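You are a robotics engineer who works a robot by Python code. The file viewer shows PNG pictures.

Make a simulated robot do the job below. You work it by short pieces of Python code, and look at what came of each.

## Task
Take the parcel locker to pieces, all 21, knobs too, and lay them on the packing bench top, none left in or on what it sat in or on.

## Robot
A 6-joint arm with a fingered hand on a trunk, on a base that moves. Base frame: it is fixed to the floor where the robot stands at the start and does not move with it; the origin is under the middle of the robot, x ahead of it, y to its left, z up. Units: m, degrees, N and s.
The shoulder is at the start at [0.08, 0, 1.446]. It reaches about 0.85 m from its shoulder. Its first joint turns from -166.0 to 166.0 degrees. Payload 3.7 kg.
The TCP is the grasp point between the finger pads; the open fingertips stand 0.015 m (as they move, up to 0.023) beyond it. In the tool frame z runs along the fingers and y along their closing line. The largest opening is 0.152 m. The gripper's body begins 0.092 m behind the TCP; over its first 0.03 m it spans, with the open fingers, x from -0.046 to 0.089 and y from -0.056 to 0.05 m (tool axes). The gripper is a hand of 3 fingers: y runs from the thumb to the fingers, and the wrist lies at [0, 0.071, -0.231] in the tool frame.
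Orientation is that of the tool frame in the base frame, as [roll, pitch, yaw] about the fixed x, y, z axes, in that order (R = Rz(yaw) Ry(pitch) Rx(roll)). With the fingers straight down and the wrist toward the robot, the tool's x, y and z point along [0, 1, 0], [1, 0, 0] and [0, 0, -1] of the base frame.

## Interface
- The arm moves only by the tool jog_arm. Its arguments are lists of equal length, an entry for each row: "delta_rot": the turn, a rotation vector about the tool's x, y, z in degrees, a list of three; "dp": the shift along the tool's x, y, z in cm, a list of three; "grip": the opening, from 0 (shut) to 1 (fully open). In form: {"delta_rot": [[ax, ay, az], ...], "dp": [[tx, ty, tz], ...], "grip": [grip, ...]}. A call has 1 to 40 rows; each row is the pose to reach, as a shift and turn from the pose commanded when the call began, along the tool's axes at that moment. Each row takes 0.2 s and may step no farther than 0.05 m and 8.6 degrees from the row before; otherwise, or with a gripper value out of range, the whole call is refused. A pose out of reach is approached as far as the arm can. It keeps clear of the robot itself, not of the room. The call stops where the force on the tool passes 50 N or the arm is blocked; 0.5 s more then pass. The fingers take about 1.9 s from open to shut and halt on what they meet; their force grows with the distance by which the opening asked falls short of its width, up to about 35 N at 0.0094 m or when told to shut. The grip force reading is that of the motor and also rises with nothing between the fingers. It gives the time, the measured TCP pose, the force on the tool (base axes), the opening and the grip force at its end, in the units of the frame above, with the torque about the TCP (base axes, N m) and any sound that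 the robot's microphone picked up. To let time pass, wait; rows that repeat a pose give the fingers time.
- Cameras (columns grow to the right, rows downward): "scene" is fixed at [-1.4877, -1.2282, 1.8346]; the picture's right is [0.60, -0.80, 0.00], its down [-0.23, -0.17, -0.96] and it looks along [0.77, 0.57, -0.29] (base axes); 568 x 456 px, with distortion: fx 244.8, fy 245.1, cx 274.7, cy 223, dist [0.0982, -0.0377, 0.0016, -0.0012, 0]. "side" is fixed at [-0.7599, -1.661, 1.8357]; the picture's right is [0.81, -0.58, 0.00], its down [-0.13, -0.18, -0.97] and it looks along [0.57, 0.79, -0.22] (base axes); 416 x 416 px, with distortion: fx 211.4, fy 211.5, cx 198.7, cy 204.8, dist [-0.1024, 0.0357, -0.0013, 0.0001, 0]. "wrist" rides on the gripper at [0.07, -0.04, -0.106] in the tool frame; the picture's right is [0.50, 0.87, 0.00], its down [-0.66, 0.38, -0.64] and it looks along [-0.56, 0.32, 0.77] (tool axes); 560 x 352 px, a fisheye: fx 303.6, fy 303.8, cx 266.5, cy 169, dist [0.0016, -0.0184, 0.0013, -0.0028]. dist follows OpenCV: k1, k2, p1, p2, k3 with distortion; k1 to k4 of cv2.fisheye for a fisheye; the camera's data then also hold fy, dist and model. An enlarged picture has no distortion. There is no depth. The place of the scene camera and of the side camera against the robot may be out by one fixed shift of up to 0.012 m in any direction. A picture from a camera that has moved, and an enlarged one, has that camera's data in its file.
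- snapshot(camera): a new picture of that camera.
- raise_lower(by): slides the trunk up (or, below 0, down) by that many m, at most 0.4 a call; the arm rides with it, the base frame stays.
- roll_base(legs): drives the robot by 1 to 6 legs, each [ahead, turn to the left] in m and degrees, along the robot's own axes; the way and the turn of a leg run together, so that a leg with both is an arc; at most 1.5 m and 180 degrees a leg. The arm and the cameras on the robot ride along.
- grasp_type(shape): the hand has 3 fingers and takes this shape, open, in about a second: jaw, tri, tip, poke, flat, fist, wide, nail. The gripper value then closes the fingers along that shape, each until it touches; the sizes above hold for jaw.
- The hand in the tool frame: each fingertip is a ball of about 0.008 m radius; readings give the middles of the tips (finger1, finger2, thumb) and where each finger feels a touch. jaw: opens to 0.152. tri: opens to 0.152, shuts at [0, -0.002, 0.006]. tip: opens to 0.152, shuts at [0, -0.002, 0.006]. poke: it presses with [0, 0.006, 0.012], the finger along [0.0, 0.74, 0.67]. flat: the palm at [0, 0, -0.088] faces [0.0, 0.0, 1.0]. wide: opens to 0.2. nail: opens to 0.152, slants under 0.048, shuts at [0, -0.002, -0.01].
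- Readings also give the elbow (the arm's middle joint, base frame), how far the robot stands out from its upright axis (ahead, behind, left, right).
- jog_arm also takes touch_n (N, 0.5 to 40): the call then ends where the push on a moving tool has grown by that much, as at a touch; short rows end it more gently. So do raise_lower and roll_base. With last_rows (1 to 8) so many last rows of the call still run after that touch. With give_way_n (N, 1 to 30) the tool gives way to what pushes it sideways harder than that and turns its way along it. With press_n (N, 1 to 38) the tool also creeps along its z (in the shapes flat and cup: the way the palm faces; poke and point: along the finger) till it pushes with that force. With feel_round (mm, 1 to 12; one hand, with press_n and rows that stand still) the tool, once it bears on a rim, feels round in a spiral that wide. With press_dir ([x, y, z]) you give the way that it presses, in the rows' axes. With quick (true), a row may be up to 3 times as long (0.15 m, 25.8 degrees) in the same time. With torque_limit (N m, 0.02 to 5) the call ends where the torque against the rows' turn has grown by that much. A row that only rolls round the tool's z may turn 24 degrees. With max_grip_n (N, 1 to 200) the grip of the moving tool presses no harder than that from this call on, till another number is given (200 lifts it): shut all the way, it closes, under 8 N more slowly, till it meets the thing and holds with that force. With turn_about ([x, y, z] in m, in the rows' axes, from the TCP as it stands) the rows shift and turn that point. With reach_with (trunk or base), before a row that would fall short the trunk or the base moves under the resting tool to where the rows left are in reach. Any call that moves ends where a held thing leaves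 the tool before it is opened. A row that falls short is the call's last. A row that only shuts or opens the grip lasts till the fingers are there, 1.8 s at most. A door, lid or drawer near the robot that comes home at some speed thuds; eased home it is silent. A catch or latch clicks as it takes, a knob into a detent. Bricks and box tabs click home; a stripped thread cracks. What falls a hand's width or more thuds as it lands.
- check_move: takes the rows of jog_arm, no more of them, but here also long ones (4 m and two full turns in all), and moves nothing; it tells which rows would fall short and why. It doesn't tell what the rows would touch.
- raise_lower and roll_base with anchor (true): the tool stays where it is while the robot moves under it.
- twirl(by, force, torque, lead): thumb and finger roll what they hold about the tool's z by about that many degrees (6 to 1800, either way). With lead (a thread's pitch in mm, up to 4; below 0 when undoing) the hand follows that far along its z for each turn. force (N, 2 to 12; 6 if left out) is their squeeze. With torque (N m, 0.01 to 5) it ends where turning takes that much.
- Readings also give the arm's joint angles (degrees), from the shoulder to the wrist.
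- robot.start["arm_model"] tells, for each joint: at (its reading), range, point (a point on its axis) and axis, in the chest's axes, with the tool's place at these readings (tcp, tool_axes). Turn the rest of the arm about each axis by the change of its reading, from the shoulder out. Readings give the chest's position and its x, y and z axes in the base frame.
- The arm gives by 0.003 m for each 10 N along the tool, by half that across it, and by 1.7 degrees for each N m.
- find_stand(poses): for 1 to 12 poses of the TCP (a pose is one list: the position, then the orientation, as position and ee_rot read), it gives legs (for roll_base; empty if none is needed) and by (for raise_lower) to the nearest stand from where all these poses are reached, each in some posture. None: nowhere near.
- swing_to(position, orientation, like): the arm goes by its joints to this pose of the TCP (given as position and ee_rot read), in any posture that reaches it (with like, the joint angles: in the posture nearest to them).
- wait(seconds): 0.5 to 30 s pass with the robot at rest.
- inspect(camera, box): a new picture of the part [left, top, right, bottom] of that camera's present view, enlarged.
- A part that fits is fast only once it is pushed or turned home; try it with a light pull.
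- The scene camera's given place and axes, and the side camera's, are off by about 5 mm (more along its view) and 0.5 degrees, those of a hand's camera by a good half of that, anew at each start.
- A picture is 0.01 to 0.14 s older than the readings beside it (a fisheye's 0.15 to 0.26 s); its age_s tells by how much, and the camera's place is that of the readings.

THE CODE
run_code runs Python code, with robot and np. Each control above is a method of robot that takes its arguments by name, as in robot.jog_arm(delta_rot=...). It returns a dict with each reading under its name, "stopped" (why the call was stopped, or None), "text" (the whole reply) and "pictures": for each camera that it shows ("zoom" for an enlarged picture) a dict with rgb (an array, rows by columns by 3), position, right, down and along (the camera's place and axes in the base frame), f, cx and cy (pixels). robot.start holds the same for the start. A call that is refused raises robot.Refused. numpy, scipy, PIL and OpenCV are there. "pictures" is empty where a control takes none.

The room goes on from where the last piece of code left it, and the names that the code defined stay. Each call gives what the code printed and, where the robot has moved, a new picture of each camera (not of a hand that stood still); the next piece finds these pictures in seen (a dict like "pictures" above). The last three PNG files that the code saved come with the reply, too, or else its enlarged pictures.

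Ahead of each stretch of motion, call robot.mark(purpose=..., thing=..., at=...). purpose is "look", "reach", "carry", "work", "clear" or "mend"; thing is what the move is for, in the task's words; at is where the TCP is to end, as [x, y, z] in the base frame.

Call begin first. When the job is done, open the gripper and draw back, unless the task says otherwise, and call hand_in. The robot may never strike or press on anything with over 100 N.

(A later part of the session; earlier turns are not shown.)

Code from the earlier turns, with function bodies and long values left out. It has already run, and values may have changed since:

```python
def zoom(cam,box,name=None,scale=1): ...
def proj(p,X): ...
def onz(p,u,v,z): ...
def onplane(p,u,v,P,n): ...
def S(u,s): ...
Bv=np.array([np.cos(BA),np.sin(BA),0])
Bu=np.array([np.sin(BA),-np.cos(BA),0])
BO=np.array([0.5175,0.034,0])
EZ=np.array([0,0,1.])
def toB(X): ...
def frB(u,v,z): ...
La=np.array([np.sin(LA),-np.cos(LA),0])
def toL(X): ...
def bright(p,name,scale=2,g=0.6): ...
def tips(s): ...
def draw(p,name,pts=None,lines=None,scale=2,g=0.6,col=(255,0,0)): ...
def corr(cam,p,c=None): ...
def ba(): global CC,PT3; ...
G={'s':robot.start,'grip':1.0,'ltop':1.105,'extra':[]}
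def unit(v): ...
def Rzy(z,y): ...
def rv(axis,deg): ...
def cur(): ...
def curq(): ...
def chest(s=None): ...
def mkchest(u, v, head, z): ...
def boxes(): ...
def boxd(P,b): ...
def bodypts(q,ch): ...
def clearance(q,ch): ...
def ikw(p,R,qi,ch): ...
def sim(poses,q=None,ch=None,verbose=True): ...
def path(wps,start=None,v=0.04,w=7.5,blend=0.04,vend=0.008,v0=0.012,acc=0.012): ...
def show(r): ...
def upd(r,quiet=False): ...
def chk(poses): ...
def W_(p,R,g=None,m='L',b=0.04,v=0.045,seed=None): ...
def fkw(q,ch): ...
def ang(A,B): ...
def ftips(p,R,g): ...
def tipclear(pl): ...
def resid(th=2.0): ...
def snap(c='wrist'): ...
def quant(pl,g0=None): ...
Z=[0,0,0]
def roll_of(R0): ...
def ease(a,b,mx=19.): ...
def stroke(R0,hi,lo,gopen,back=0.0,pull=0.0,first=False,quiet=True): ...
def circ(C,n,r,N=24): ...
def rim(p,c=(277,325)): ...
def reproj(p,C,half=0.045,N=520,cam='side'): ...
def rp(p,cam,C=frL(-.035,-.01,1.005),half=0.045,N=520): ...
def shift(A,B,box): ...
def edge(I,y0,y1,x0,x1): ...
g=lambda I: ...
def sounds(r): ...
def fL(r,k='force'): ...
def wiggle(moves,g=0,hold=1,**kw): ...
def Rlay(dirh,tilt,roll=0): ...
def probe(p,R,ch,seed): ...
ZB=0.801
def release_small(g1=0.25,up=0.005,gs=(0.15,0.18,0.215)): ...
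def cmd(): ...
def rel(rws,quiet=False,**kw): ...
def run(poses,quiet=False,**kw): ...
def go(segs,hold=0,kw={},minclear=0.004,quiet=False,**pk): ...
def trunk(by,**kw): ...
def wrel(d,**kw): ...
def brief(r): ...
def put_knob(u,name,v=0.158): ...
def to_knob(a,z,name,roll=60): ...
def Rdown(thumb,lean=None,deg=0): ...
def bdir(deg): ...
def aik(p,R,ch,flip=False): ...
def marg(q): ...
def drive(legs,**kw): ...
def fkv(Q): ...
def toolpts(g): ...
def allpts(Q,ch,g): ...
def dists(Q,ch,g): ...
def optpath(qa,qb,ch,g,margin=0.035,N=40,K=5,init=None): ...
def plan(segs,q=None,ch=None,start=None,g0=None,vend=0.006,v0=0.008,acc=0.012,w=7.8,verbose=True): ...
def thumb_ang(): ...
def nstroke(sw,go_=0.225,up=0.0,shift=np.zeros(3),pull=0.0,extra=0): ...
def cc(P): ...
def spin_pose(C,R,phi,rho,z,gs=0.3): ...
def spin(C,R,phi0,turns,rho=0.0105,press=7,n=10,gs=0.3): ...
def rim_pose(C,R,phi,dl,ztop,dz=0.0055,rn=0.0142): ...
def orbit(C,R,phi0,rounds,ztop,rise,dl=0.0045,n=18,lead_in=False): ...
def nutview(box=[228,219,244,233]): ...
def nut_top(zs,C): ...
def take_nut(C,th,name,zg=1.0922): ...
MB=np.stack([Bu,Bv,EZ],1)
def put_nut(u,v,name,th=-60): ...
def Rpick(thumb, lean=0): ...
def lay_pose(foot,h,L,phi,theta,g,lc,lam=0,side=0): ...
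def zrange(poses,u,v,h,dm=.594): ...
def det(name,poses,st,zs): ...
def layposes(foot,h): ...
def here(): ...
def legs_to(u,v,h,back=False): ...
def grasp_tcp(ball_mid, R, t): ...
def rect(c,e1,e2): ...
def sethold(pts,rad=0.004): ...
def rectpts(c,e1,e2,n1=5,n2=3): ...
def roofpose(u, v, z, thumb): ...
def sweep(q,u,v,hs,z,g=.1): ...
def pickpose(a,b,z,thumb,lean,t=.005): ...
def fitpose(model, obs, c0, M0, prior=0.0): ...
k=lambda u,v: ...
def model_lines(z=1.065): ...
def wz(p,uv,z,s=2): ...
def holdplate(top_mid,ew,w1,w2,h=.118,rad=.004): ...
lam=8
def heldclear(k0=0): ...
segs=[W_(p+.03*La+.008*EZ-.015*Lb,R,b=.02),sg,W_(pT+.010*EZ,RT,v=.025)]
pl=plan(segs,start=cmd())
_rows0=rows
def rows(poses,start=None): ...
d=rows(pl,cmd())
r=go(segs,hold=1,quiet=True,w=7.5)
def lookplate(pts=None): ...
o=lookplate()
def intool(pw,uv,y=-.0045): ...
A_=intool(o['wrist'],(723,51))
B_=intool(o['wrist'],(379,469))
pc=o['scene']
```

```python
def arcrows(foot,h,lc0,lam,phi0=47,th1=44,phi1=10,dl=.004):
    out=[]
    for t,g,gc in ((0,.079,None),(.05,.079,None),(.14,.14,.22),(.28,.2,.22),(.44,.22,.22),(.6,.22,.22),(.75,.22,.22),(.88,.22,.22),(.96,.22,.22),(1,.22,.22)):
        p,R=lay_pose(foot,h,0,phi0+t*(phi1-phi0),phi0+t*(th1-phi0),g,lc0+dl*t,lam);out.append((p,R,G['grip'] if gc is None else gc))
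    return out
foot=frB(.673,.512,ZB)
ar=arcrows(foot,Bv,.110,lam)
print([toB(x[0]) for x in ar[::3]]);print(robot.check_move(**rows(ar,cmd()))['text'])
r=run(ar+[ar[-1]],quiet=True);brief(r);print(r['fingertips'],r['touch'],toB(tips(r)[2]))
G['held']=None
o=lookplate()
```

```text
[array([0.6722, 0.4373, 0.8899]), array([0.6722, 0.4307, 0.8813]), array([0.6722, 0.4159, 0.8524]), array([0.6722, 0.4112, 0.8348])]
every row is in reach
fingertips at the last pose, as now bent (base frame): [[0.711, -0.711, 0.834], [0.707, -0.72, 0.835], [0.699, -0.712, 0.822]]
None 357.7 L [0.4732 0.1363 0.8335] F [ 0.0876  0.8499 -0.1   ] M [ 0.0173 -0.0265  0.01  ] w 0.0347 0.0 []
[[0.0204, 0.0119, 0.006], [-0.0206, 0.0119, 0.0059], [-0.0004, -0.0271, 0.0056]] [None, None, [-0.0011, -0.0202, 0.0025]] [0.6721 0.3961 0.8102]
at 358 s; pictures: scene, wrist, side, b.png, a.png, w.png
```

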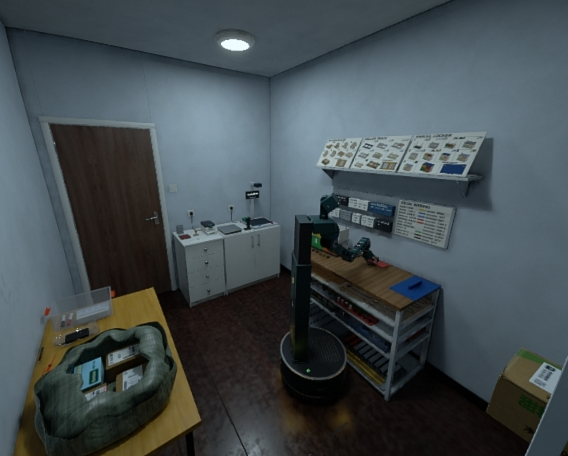

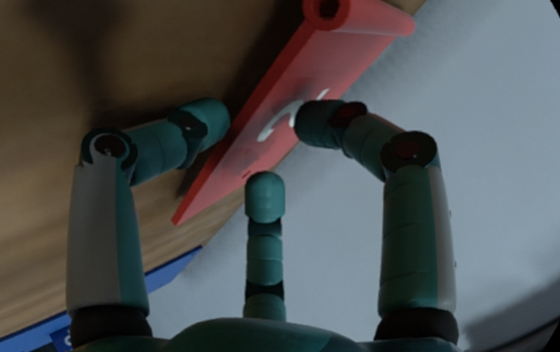

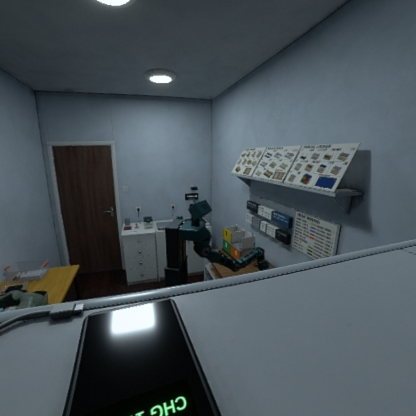

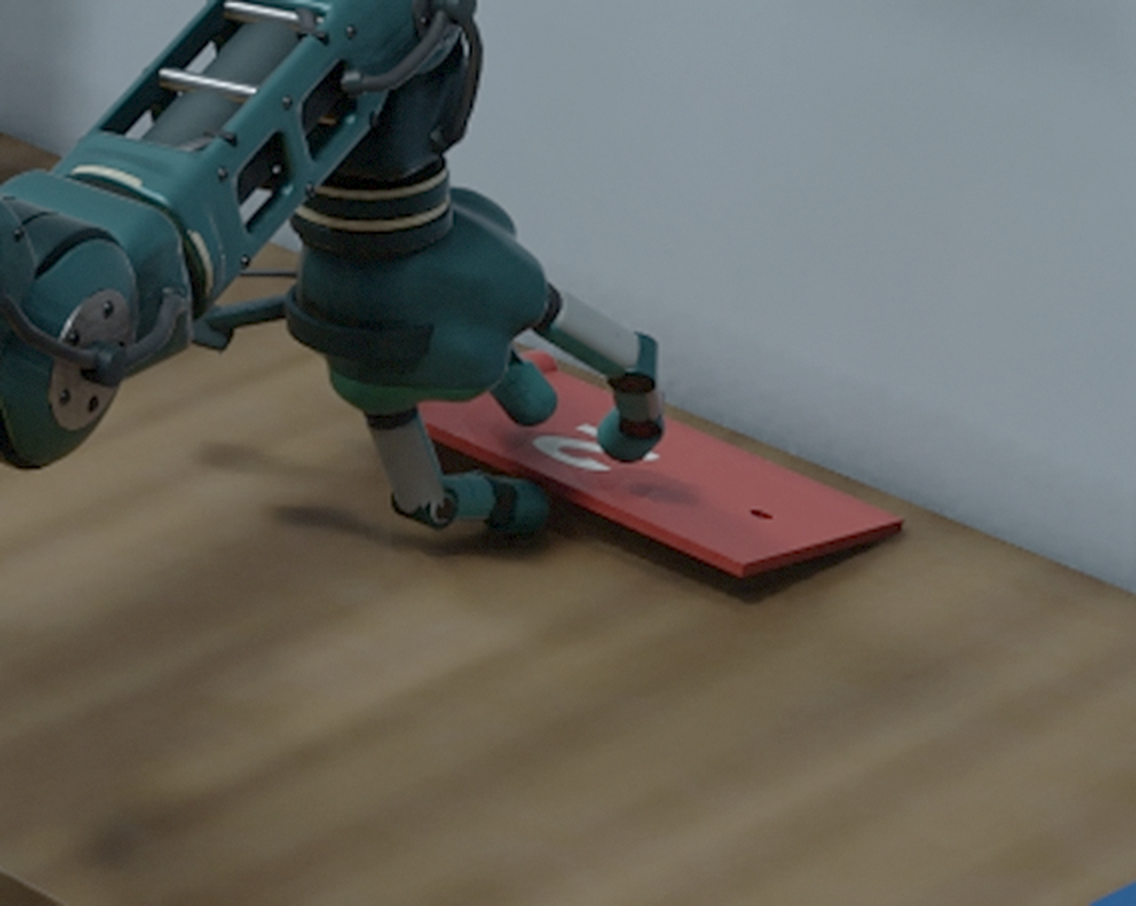

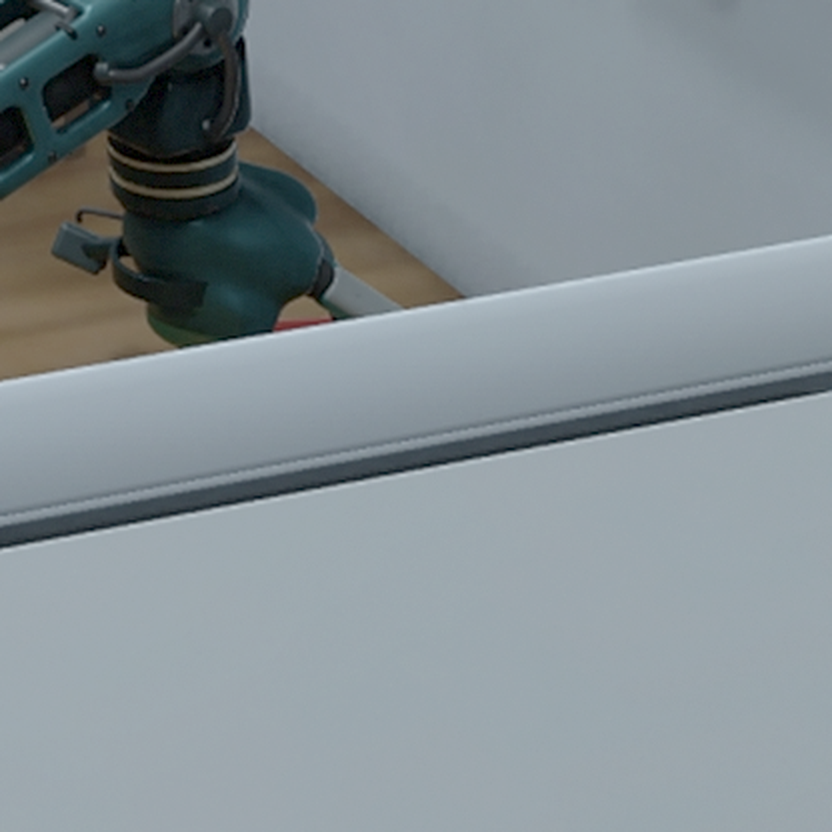

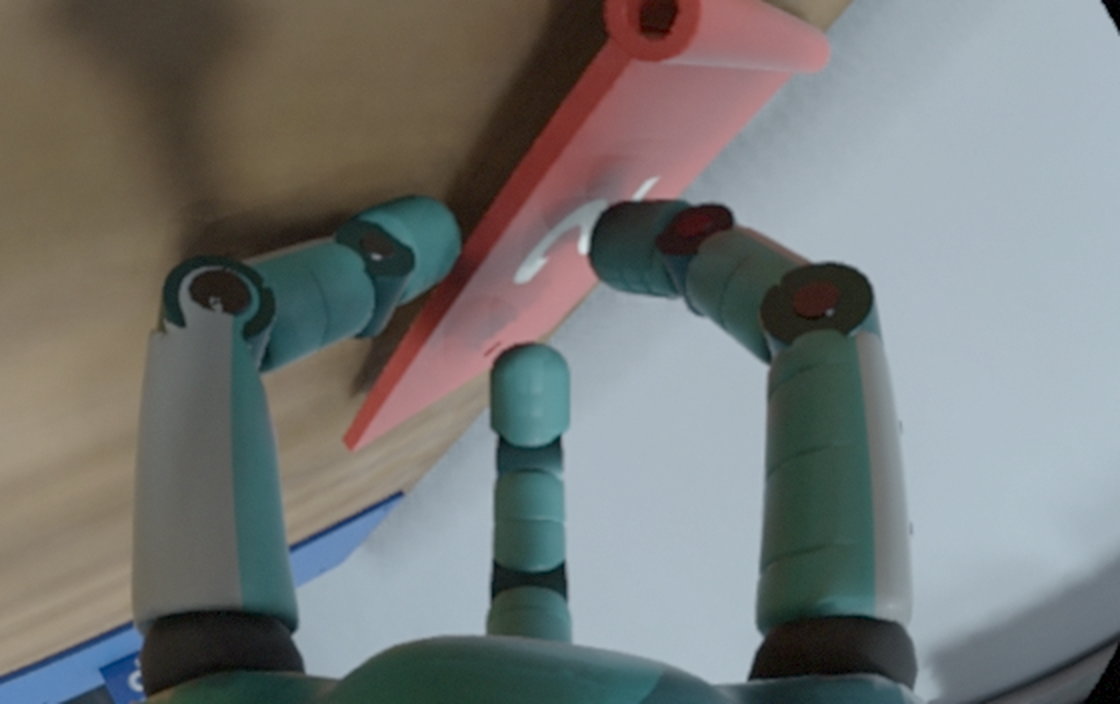

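```python
def ballpose(B,h,theta,g,lam):
    R=Rlay(h,theta)@rv([0,1,0],-lam);return B-R@np.array([0,-(0.010+0.076*g),0.006]),R
def shedrows(B0,h,lam,th0=44,th1=48,g0=.22,g1=.45,back=.018):
    out=[]
    for t,s in ((.3,.08),(.65,.25),(1,.55),(1,.85),(1,1)):
        p,R=ballpose(B0-back*s*unit(h)+.001*t*EZ,h,th0+t*(th1-th0),g0+t*(g1-g0),lam);out.append((p,R,g0+t*(g1-g0)))
    return out
B0=cmd()[0]+cmd()[1]@np.array([0,-(0.010+0.076*.22),0.006]);print(toB(B0))
sh=shedrows(B0,Bv,lam);print(robot.check_move(**rows(sh,cmd()))['text'])
robot.mark(purpose='clear',thing='door 2 (red) of the parcel locker',at=[float(x) for x in sh[-1][0]])
r=run(sh+[sh[-1]],quiet=True);brief(r);print(r['fingertips'],r['touch'],toB(tips(r)[2]))
o=lookplate()
```

```text
[0.673  0.397  0.8115]
every row is in reach
fingertips at the last pose, as now bent (base frame): [[0.722, -0.699, 0.847], [0.705, -0.736, 0.852], [0.686, -0.708, 0.824]]
None 359.2 L [0.4736 0.1339 0.8471] F [ 0.2695 -0.2396  0.    ] M [-0.0092 -0.0438  0.    ] w 0.0684 0.1 []
Traceback (most recent call last):
  File "code111", line 12, in <module>
    r=run(sh+[sh[-1]],quiet=True);brief(r);print(r['fingertips'],r['touch'],toB(tips(r)[2]))
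                                                                 ~^^^^^^^^^
KeyError: 'touch'
at 359 s; pictures: scene, wrist, side
```

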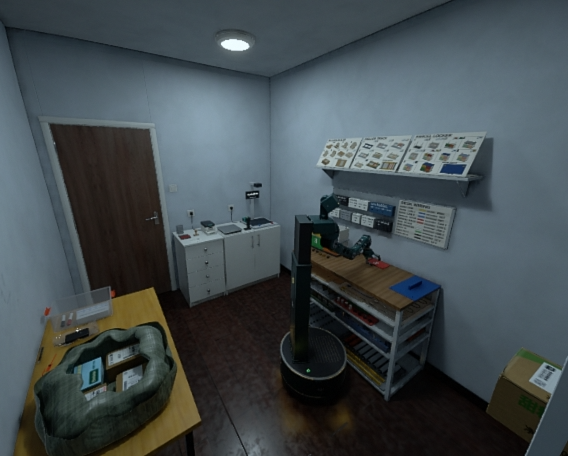

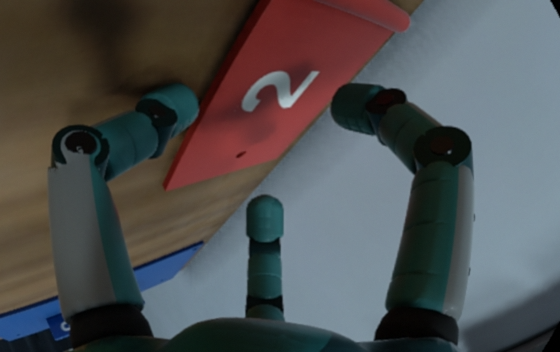

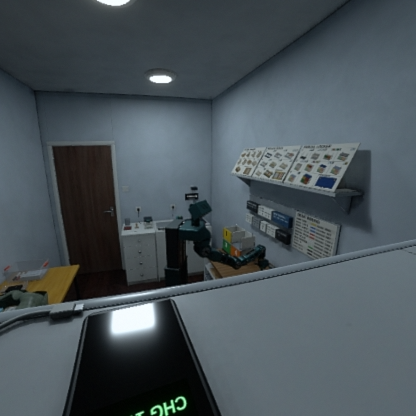

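```python
o=lookplate();print(toB(tips(r)[2]))
```

```text
[0.6729 0.3807 0.8141]
at 359 s; pictures: b.png, a.png, w.png
```

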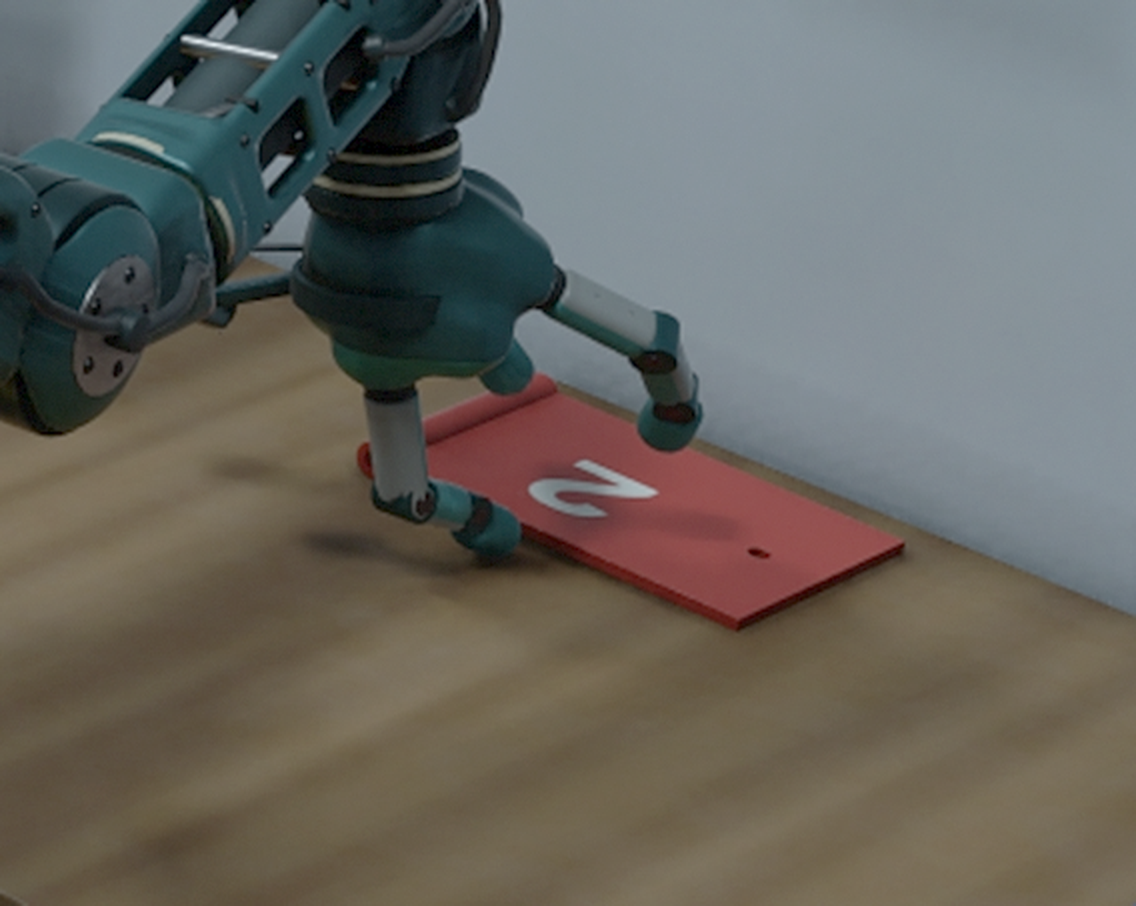

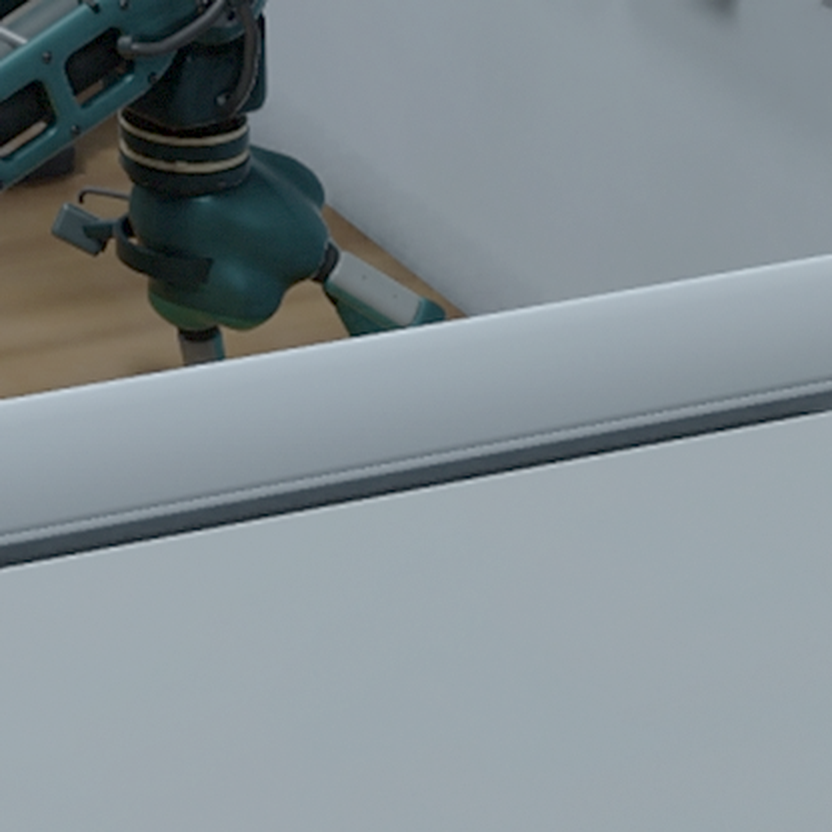

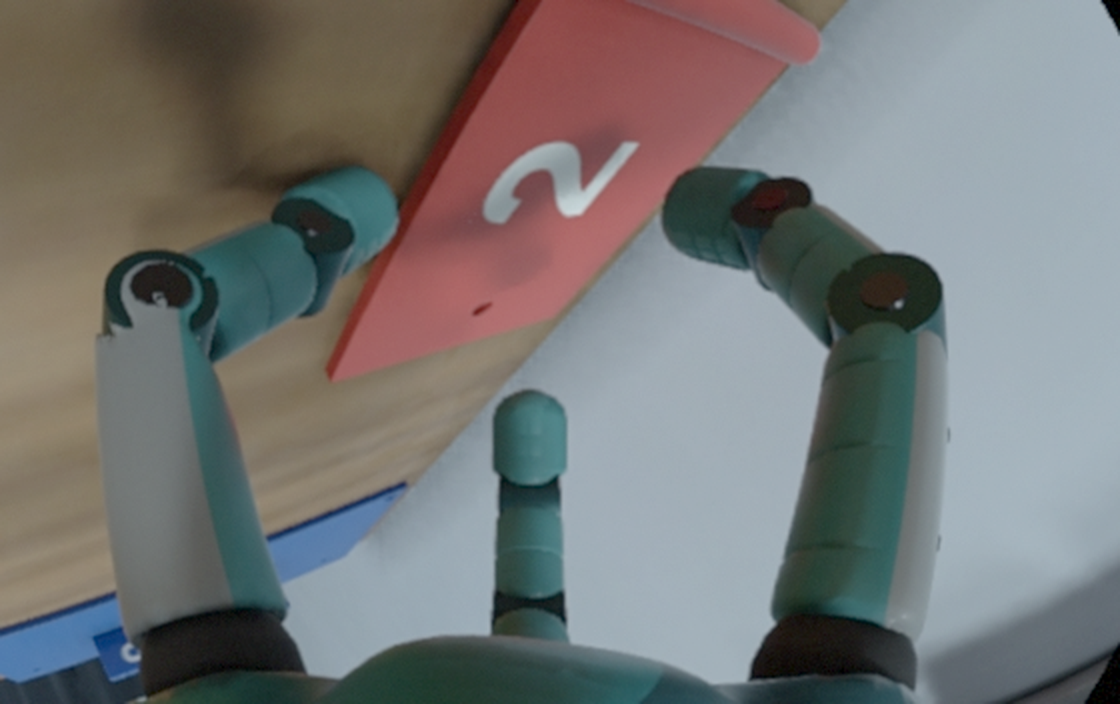

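```python
pc=o['scene']
for uv,z in [((737,622),.006),((903,544),.006),((367,458),.008),((548,383),.012)]: print(toB(onz(pc,S(uv[0],2),S(uv[1],2),ZB+z)))
G['extra']+=[('doorB_R',BO,MB,[.585,.395,ZB],[.768,.515,ZB+.016])]
st=here()
for lean in (-10,-15,-20):
    a=pickpose(.168,.0875,1.056,-La,lean,.004)
    det('pick %d'%lean,[a,(a[0]+.03*EZ,a[1])],st,[1.30,1.36])
    foot=frB(1.15,.077,ZB)
    L=[lay_pose(foot,Bu,.119,45,45,.08,.11,lean),lay_pose(foot,Bu,.119,10,44,.22,.116,lean),lay_pose(foot,Bu,.119,9,50,.6,.13,lean)]
    L=[(L[0][0]+.03*EZ,L[0][1])]+L
    det('lay',L,st,[1.30,1.34,1.38])
```

```text
[0.77   0.3926 0.807 ]
[0.7666 0.507  0.807 ]
[0.6005 0.3912 0.809 ]
[0.6019 0.508  0.813 ]
pick -10 1.3 d0.601 [ 30.  34. -82. 110.] c0.113 | d0.601 [ 29.  33. -84. 112.] c0.122
pick -10 1.36 d0.605 [ 22.  35. -74. 105.] c0.113 | d0.602 [ 28.  34. -78. 108.] c0.122
lay 1.3 d0.401 [ 112.    2. -121.   43.] c0.124 | d0.415 [ 108.    2. -115.   43.] c0.119 | d0.429 [ 105.    0. -105.   45.] c0.106 | d0.430 [ 104.    6. -113.   44.] c0.116
lay 1.34 d0.420 [ 107.    2. -113.   42.] c0.117 | d0.436 [ 103.    2. -107.   42.] c0.113 | d0.454 [ 98.   0. -96.  45.] c0.103 | d0.453 [  98.    6. -105.   43.] c0.112
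lay 1.38 d0.441 [ 101.    2. -105.   42.] c0.112 | d0.459 [ 96.   2. -99.  42.] c0.110 | d0.481 [ 89.   0. -88.  45.] c0.102 | d0.478 [ 90.   5. -96.  42.] c0.110
pick -15 1.3 d0.583 [ 46.  31. -85. 113.] c0.109 | d0.583 [ 46.  31. -88. 114.] c0.139
pick -15 1.36 d0.587 [ 43.  32. -79. 109.] c0.109 | d0.584 [ 45.  31. -82. 111.] c0.139
lay 1.3 d0.391 [ 114.    6. -119.   39.] c0.119 | d0.406 [ 111.    6. -113.   38.] c0.114 | d0.420 [ 107.    4. -102.   40.] c0.100 | d0.422 [ 106.    9. -111.   40.] c0.111
lay 1.34 d0.411 [ 109.    5. -111.   38.] c0.112 | d0.427 [ 105.    5. -105.   37.] c0.108 | d0.446 [100.   4. -94.  40.] c0.097 | d0.445 [ 100.    9. -103.   38.] c0.106
lay 1.38 d0.433 [ 103.    5. -103.   37.] c0.107 | d0.451 [ 98.   5. -97.  37.] c0.105 | d0.474 [ 92.   4. -85.  39.] c0.096 | d0.470 [ 93.   9. -94.  37.] c0.104
pick -20 1.3 d0.565 [ 57.  29. -86. 113.] c0.104 | d0.564 [ 57.  29. -89. 115.] c0.133
pick -20 1.36 d0.570 [ 54.  30. -79. 109.] c0.104 | d0.567 [ 56.  29. -83. 111.] c0.133
lay 1.3 d0.384 [ 116.   10. -117.   35.] c0.114 | d0.399 [ 112.   10. -111.   34.] c0.109 | d0.414 [ 109.    8. -100.   35.] c0.095 | d0.415 [ 108.   13. -109.   35.] c0.106
lay 1.34 d0.404 [ 111.    9. -109.   33.] c0.107 | d0.421 [ 107.    9. -103.   32.] c0.103 | d0.440 [101.   7. -91.  34.] c0.092 | d0.439 [ 102.   13. -101.   33.] c0.102
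lay 1.38 d0.427 [ 105.    9. -101.   32.] c0.102 | d0.446 [100.   9. -94.  31.] c0.100 | d0.469 [ 93.   7. -83.  33.] c0.091 | d0.466 [ 94.  12. -92.  31.] c0.100
at 359 s; pictures: none, as the robot has not moved
```

```python
gS,RS=pickpose(.168,.0875,1.056,-La,-15,.004)
robot.mark(purpose='reach',thing='upper right side panel of the parcel locker',at=[float(x) for x in gS])
r=trunk(.19);
segs=[W_(gS+.07*EZ,RS,g=.32,m='O',b=.03),W_(gS+.038*EZ,RS,v=.025)]
r=go(segs,hold=2,w=7.5);brief(r)
pw=corr('wrist',snap('wrist'));draw(pw,'w.png',lines=model_lines(1.064))
ps=corr('side',zoom('side',[222,216,258,252]));draw(ps,'a.png',pts=tips(r),lines=model_lines(1.064))
```

```text
{'stopped': None, 'time': 362.2, 'position': [0.7017, -0.7122, 1.0348], 'force': [-0.1, -0.3, -0.3], 'moment': [0.0, 0.02, -0.01], 'width': 0.0684, 'finger_force': 0.0, 'joint angles': [-37.6, 52.6, 0.0, 58.9, -7.0, -110.8, 11.5]} L [0.4732 0.133  1.0348] B [0.6712 0.4077 1.0348] chest z 1.3679
   stops so far : 1
{'n': 16, 'err': 0.0, 'margin': array([108.,  56.,  44., 133.,   5.,  60.]), 'clear': (0.089, 'cam/wallbox', 13), 'free': (0.036, 'tip/locker', 11), 'minq5': 83, 'qend': array([-56.,  66.,  46.,  31., -83., 111.])}
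{'stopped': None, 'time': 366.0, 'position': [0.7336, -0.4072, 1.1008], 'force': [-0.4, -0.6, 0.1], 'moment': [-0.03, -0.02, 0.03], 'width': 0.0478, 'finger_force': 0.0, 'joint angles': [-56.7, 65.6, 0.0, 46.2, 31.4, -82.5, 111.7]} L [0.17   0.0866 1.1008] B [0.3733 0.3346 1.1008] chest z 1.3679
   mean force : [0.05, 0.11, -0.09]
   joints allow a turn about the tool's z of : [50.0, -20.0]
   stops so far : 1
None 366.0 L [0.17   0.0866 1.1008] F [ 0.6817 -0.235   0.1   ] M [ 0.0269 -0.024   0.03  ] w 0.0478 0.0 []
at 366 s; pictures: scene, wrist, side, w.png, a.png
```

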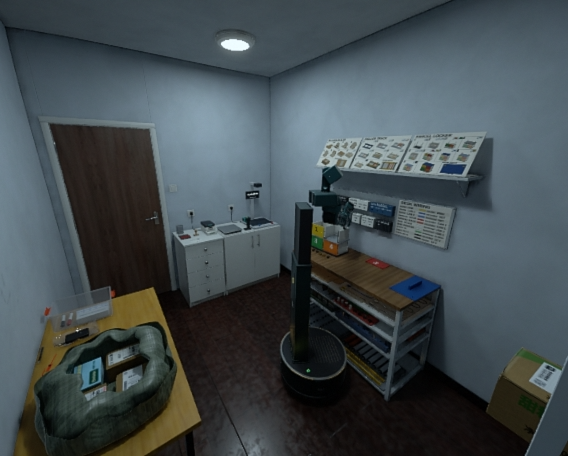

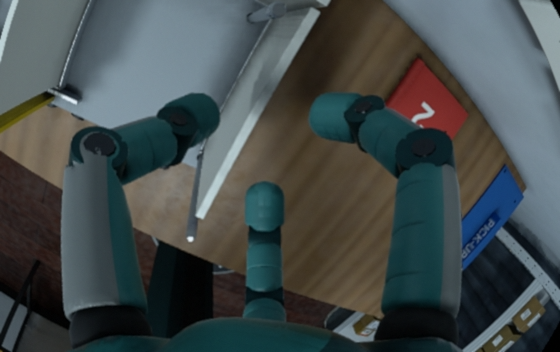

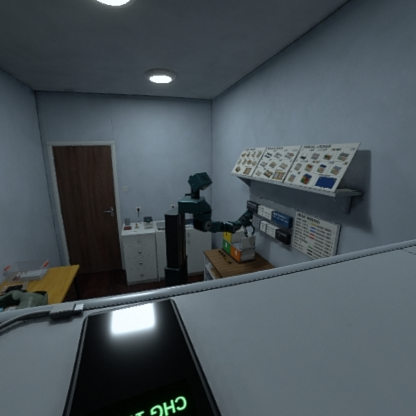

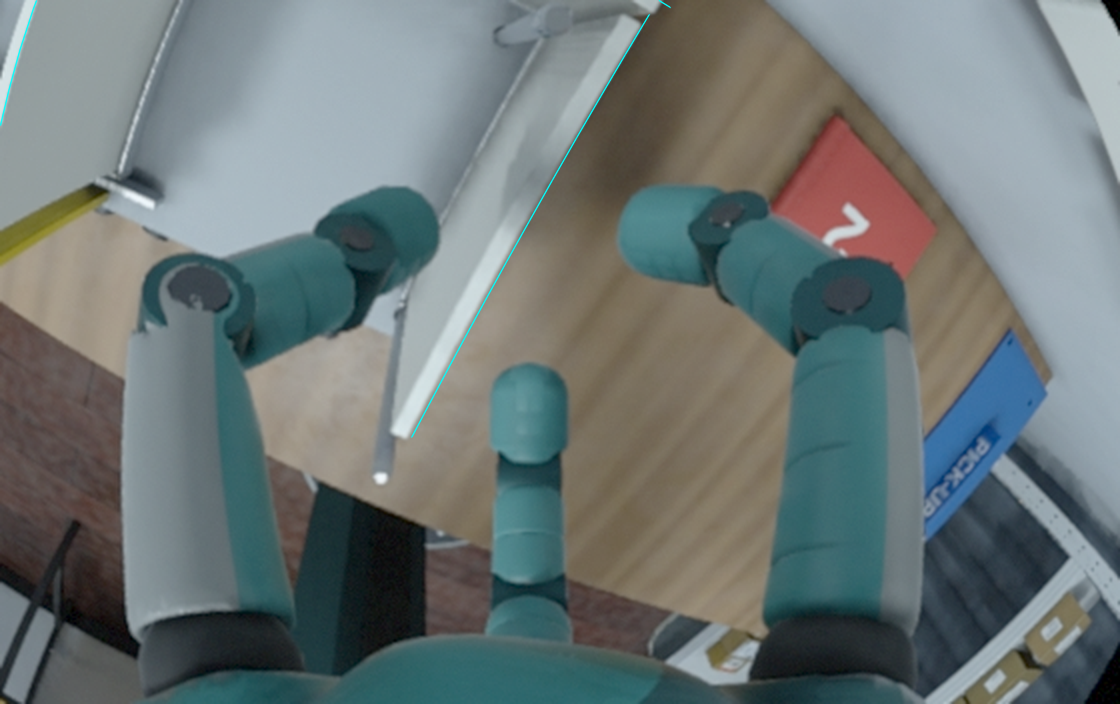

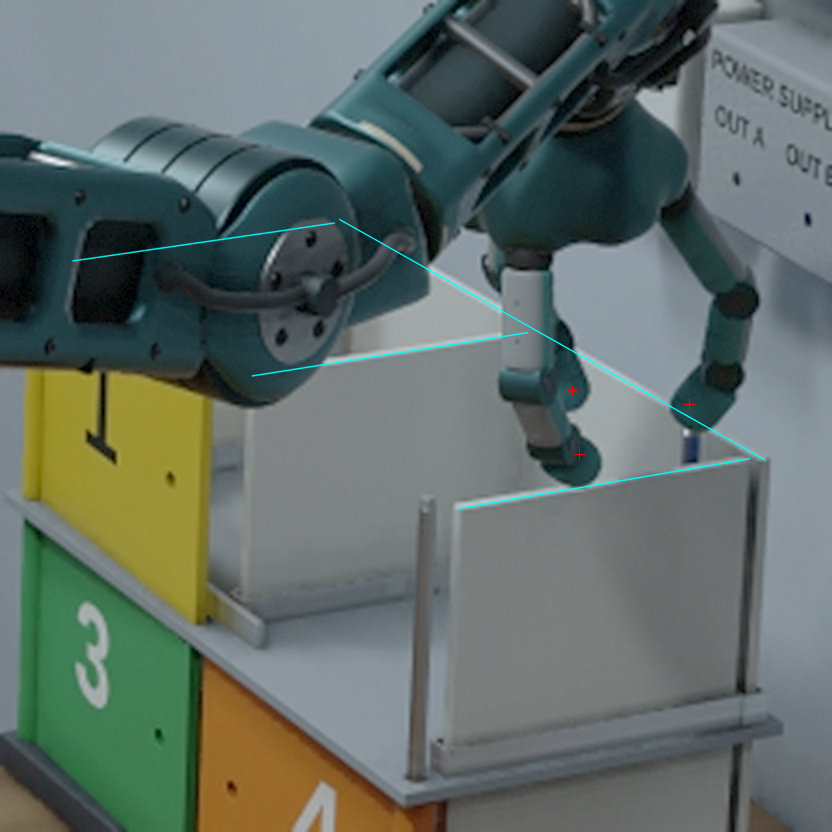

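```python
def edgegrasp(pw,uv1,uv2,ztop,thumb,lean,s=.5,depth=.003,y0=-.0045):
    A=onz(pw,S(uv1[0],2),S(uv1[1],2),ztop);B=onz(pw,S(uv2[0],2),S(uv2[1],2),ztop)
    e=unit(B-A);n=np.cross(e,EZ);n=n*np.sign(n@thumb);R=Rpick(n,lean);m=A+s*(B-A)
    print('ends',toL(A),toL(B),'len',np.linalg.norm(B-A),'yaw off',np.degrees(np.arcsin(np.cross(thumb,n)[2])))
    c=m-(depth+.005)*EZ;p=c-R@np.array([0,y0,.005])
    G['edge']=(A,B,m);return p,R
gS,RS=edgegrasp(pw,(401,435),(632,19),1.063,-La,-15)
print(toL(gS),toL(cmd()[0]),toL(cur()[0]))
```

```text
ends [0.1649 0.0135 1.063 ] [0.165  0.1564 1.063 ] len 0.142920655379771 yaw off -0.03751676778174856
[0.1695 0.0837 1.0598] [0.1713 0.0859 1.0998] [0.17   0.0866 1.1008]
at 366 s; pictures: none, as the robot has not moved
```

```python
def pinch(p,R,g=.3,gc=.03):
    r=go([W_(p,R,g=g,v=.02)],quiet=True,kw=dict(touch_n=4));brief(r)
    assert r['stopped'] is None
    r=rel([(Z,Z,gc)]*3,quiet=True);brief(r);print(r['fingertips'],r.get('touch'));return r
r=pinch(gS+.0005*La,RS)
pw=corr('wrist',snap('wrist'));bright(pw,'w.png')
```

```text
None 368.0 L [0.1687 0.082  1.0621] F [-0.4999 -0.8545 -0.1   ] M [ 0.0025 -0.0097  0.04  ] w 0.0439 0.1 []
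None 369.9 L [0.1685 0.0822 1.0623] F [-1.018  -0.0598  0.    ] M [-0.0269  0.024   0.04  ] w 0.0093 18.5 []
[[0.0067, 0.0036, 0.0028], [-0.0069, 0.0035, 0.0047], [-0.0004, -0.0129, 0.0055]] [[0.0051, -0.0018, 0.0035], [-0.006, -0.0009, 0.0052], [-0.0002, -0.0078, 0.0058]]
at 370 s; pictures: scene, wrist, side, w.png
```

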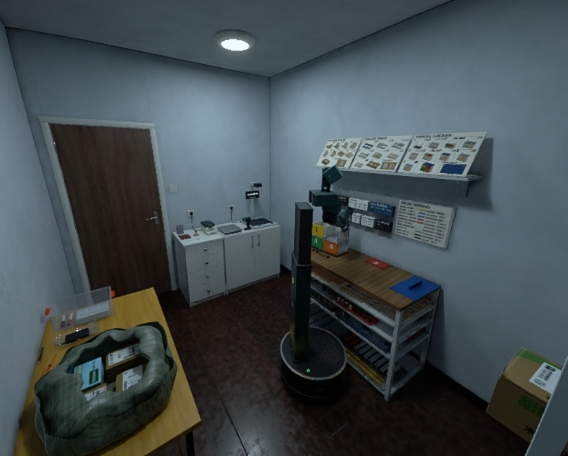

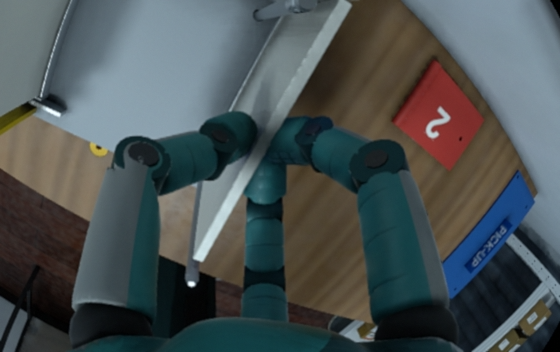

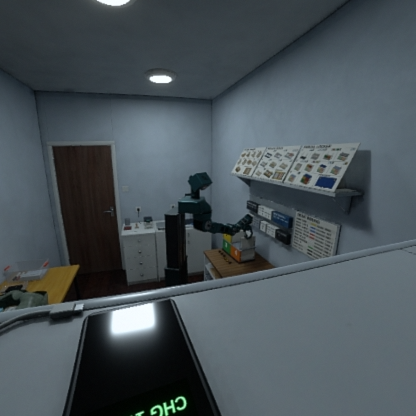

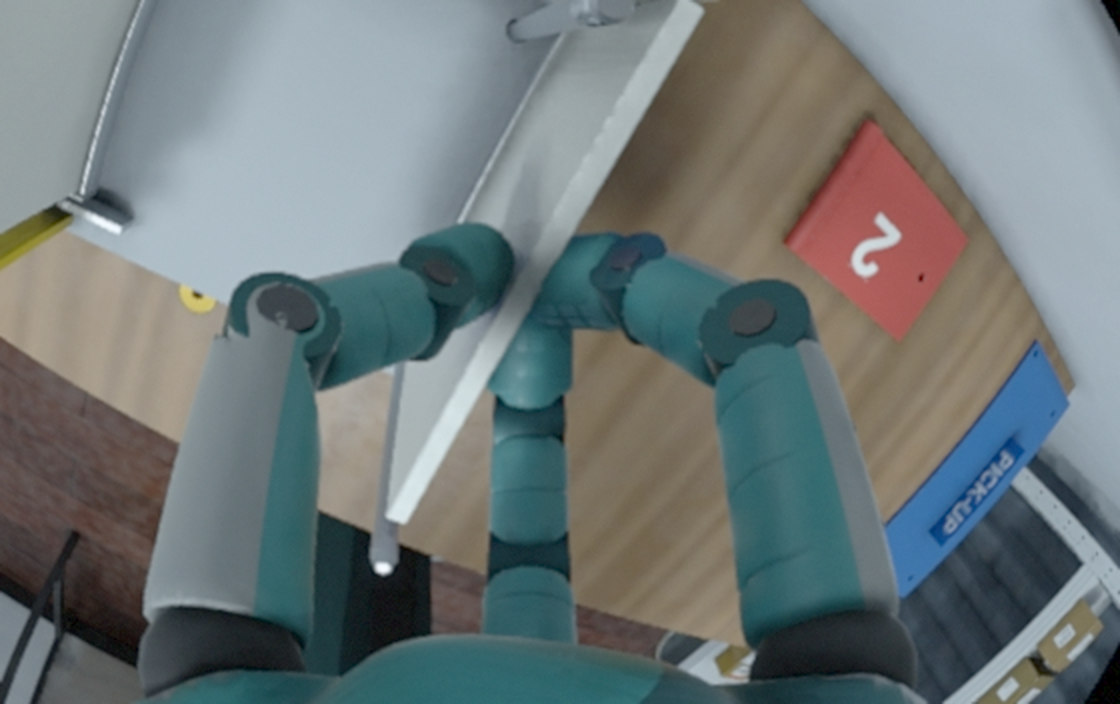

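```python
A_=intool(pw,(396,520));B_=intool(pw,(693,4));print(A_,B_,np.linalg.norm(A_-B_),A_+(B_-A_)*A_[0]/(A_[0]-B_[0]))
P_,R_=cur();print(toL(P_+R_@A_),toL(P_+R_@B_))
```

```text
[-0.069  -0.0045 -0.0186] [ 0.0717 -0.0045  0.0226] 0.14662933541165046 [ 0.     -0.0045  0.0016]
[0.1637 0.0108 1.0623] [0.1643 0.1574 1.0592]
at 370 s; pictures: none, as the robot has not moved
```

```python
foot=frB(1.148,.078,ZB);lam=-15;lc0=.111
pT,RT=lay_pose(foot,Bu,.118,45,45,.079,lc0,lam)
robot.mark(purpose='carry',thing='upper right side panel of the parcel locker',at=[float(x) for x in pT])
A,B,m=G['edge'];holdplate(m-.0005*La,unit(B-A),.0715,.0715,.118,.002)
r=wrel([z*EZ for z in (.003,.008,.014,.02,.025,.025)],quiet=True,touch_n=6);brief(r);print(r['fingertips'],r.get('touch'))
ps=corr('side',zoom('side',[226,218,262,254]));P_,R_=cur();draw(ps,'a.png',pts=P_+G['held'][0]@R_.T)
p,R=cmd()
segs=[W_(p+.05*La+.012*EZ,R,b=.03),W_(pT+.04*EZ-.01*Bu,RT,m='O',b=.03),W_(pT+.012*EZ,RT,v=.025)]
pl=plan(segs,start=cmd(),w=7.5);print(heldclear(4))
for x,q in zip(pl[::3],G['QR'][::3]): print(toB(x[0]).round(3),'z',(x[1][:,2]@MB).round(2),'thumb',(-x[1][:,1]@MB).round(2),q.round())
```

```text
None 371.7 L [0.1691 0.0826 1.0859] F [ 1.2967 -1.0043 -1.4   ] M [ 0.0316 -0.0021 -0.02  ] w 0.0097 19.3 []
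[[0.0067, 0.0036, 0.0028], [-0.0069, 0.0035, 0.0047], [-0.0004, -0.0129, 0.0055]] [[0.0061, -0.0017, 0.0043], [-0.0059, -0.0006, 0.0055], [0.0003, -0.007, 0.0059]]
{'n': 21, 'err': 0.0, 'margin': array([109.,  61.,  39., 131.,   5.,  61.]), 'clear': (0.086, 'cam/wallbox', 2), 'free': (0.033, 'held/roof', 18), 'minq5': 84, 'qend': array([  15.,   10.,  103.,    5., -102.,   37.])}
[('bench', 0.011, 20), ('roof', 0.01, 20), ('sign', 0.035, 15)]
[0.386 0.333 1.088] z [-0.02  0.26 -0.97] thumb [-1.   -0.09  0.  ] [-55.  63.  49.  32. -84. 111.]
[0.487 0.329 1.072] z [ 0.05  0.22 -0.98] thumb [-1.   -0.06 -0.06] [-47.  55.  64.  33. -96. 111.]
[0.61  0.309 1.028] z [ 0.17  0.18 -0.97] thumb [-0.99  0.01 -0.17] [ -38.   46.   77.   30. -105.  108.]
[0.732 0.278 0.989] z [ 0.3   0.18 -0.94] thumb [-0.95  0.1  -0.28] [ -28.   35.   88.   25. -109.  100.]
[0.851 0.231 0.959] z [ 0.44  0.21 -0.87] thumb [-0.9   0.16 -0.41] [ -16.   25.   98.   18. -110.   87.]
[0.961 0.161 0.942] z [ 0.58  0.23 -0.78] thumb [-0.81  0.13 -0.57] [  -3.   17.  106.   11. -110.   66.]
[1.054 0.083 0.928] z [ 0.68  0.26 -0.69] thumb [-0.71  0.01 -0.7 ] [  13.   11.  108.    6. -108.   41.]
at 372 s; pictures: scene, wrist, side, a.png
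```

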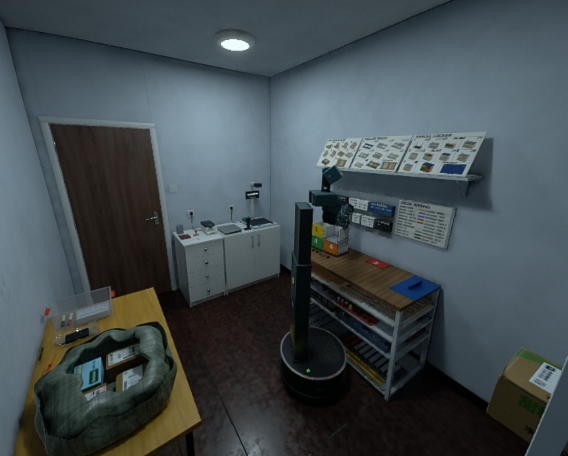

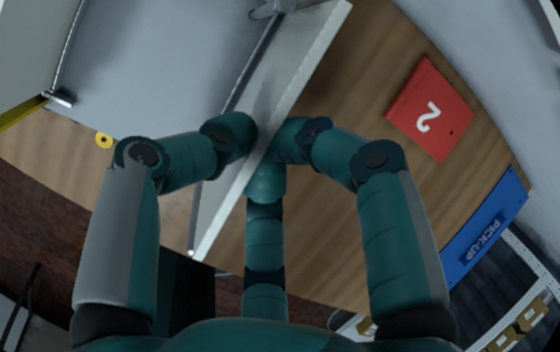

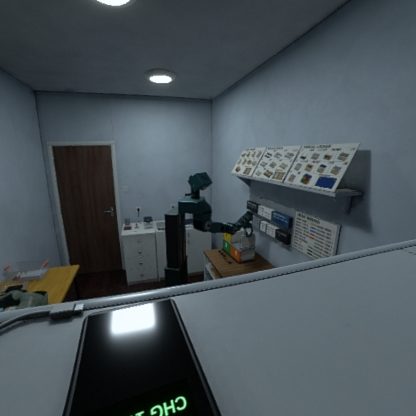

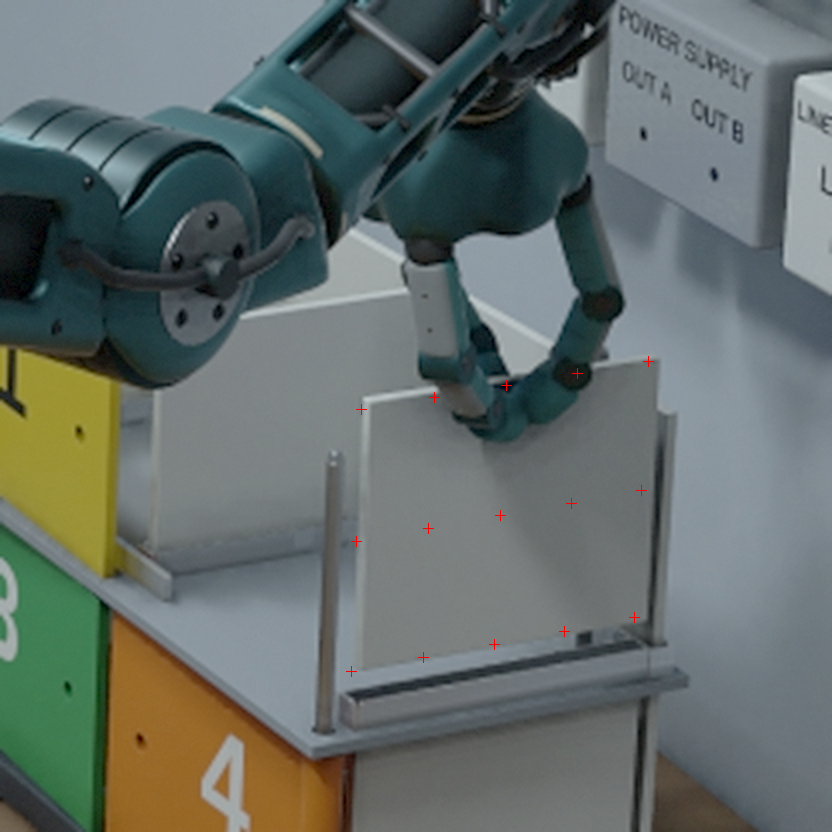

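```python
r=go(segs,hold=1,quiet=True,w=7.5);brief(r);print(r['fingertips'],r.get('touch'))
o=lookplate()
```

```text
None 376.6 L [ 0.8399 -0.2325  0.8987] F [ 0.0461  0.2188 -2.2   ] M [-0.0005  0.0412 -0.01  ] w 0.0108 22.0 []
[[0.0067, 0.0036, 0.0028], [-0.0069, 0.0035, 0.0047], [-0.0001, -0.0122, 0.0041]] [[0.0069, -0.0009, 0.0039], [-0.0064, -0.0019, 0.0044], [-0.0001, -0.0089, 0.0054]]
at 377 s; pictures: scene, wrist, side, b.png, a.png, w.png
```

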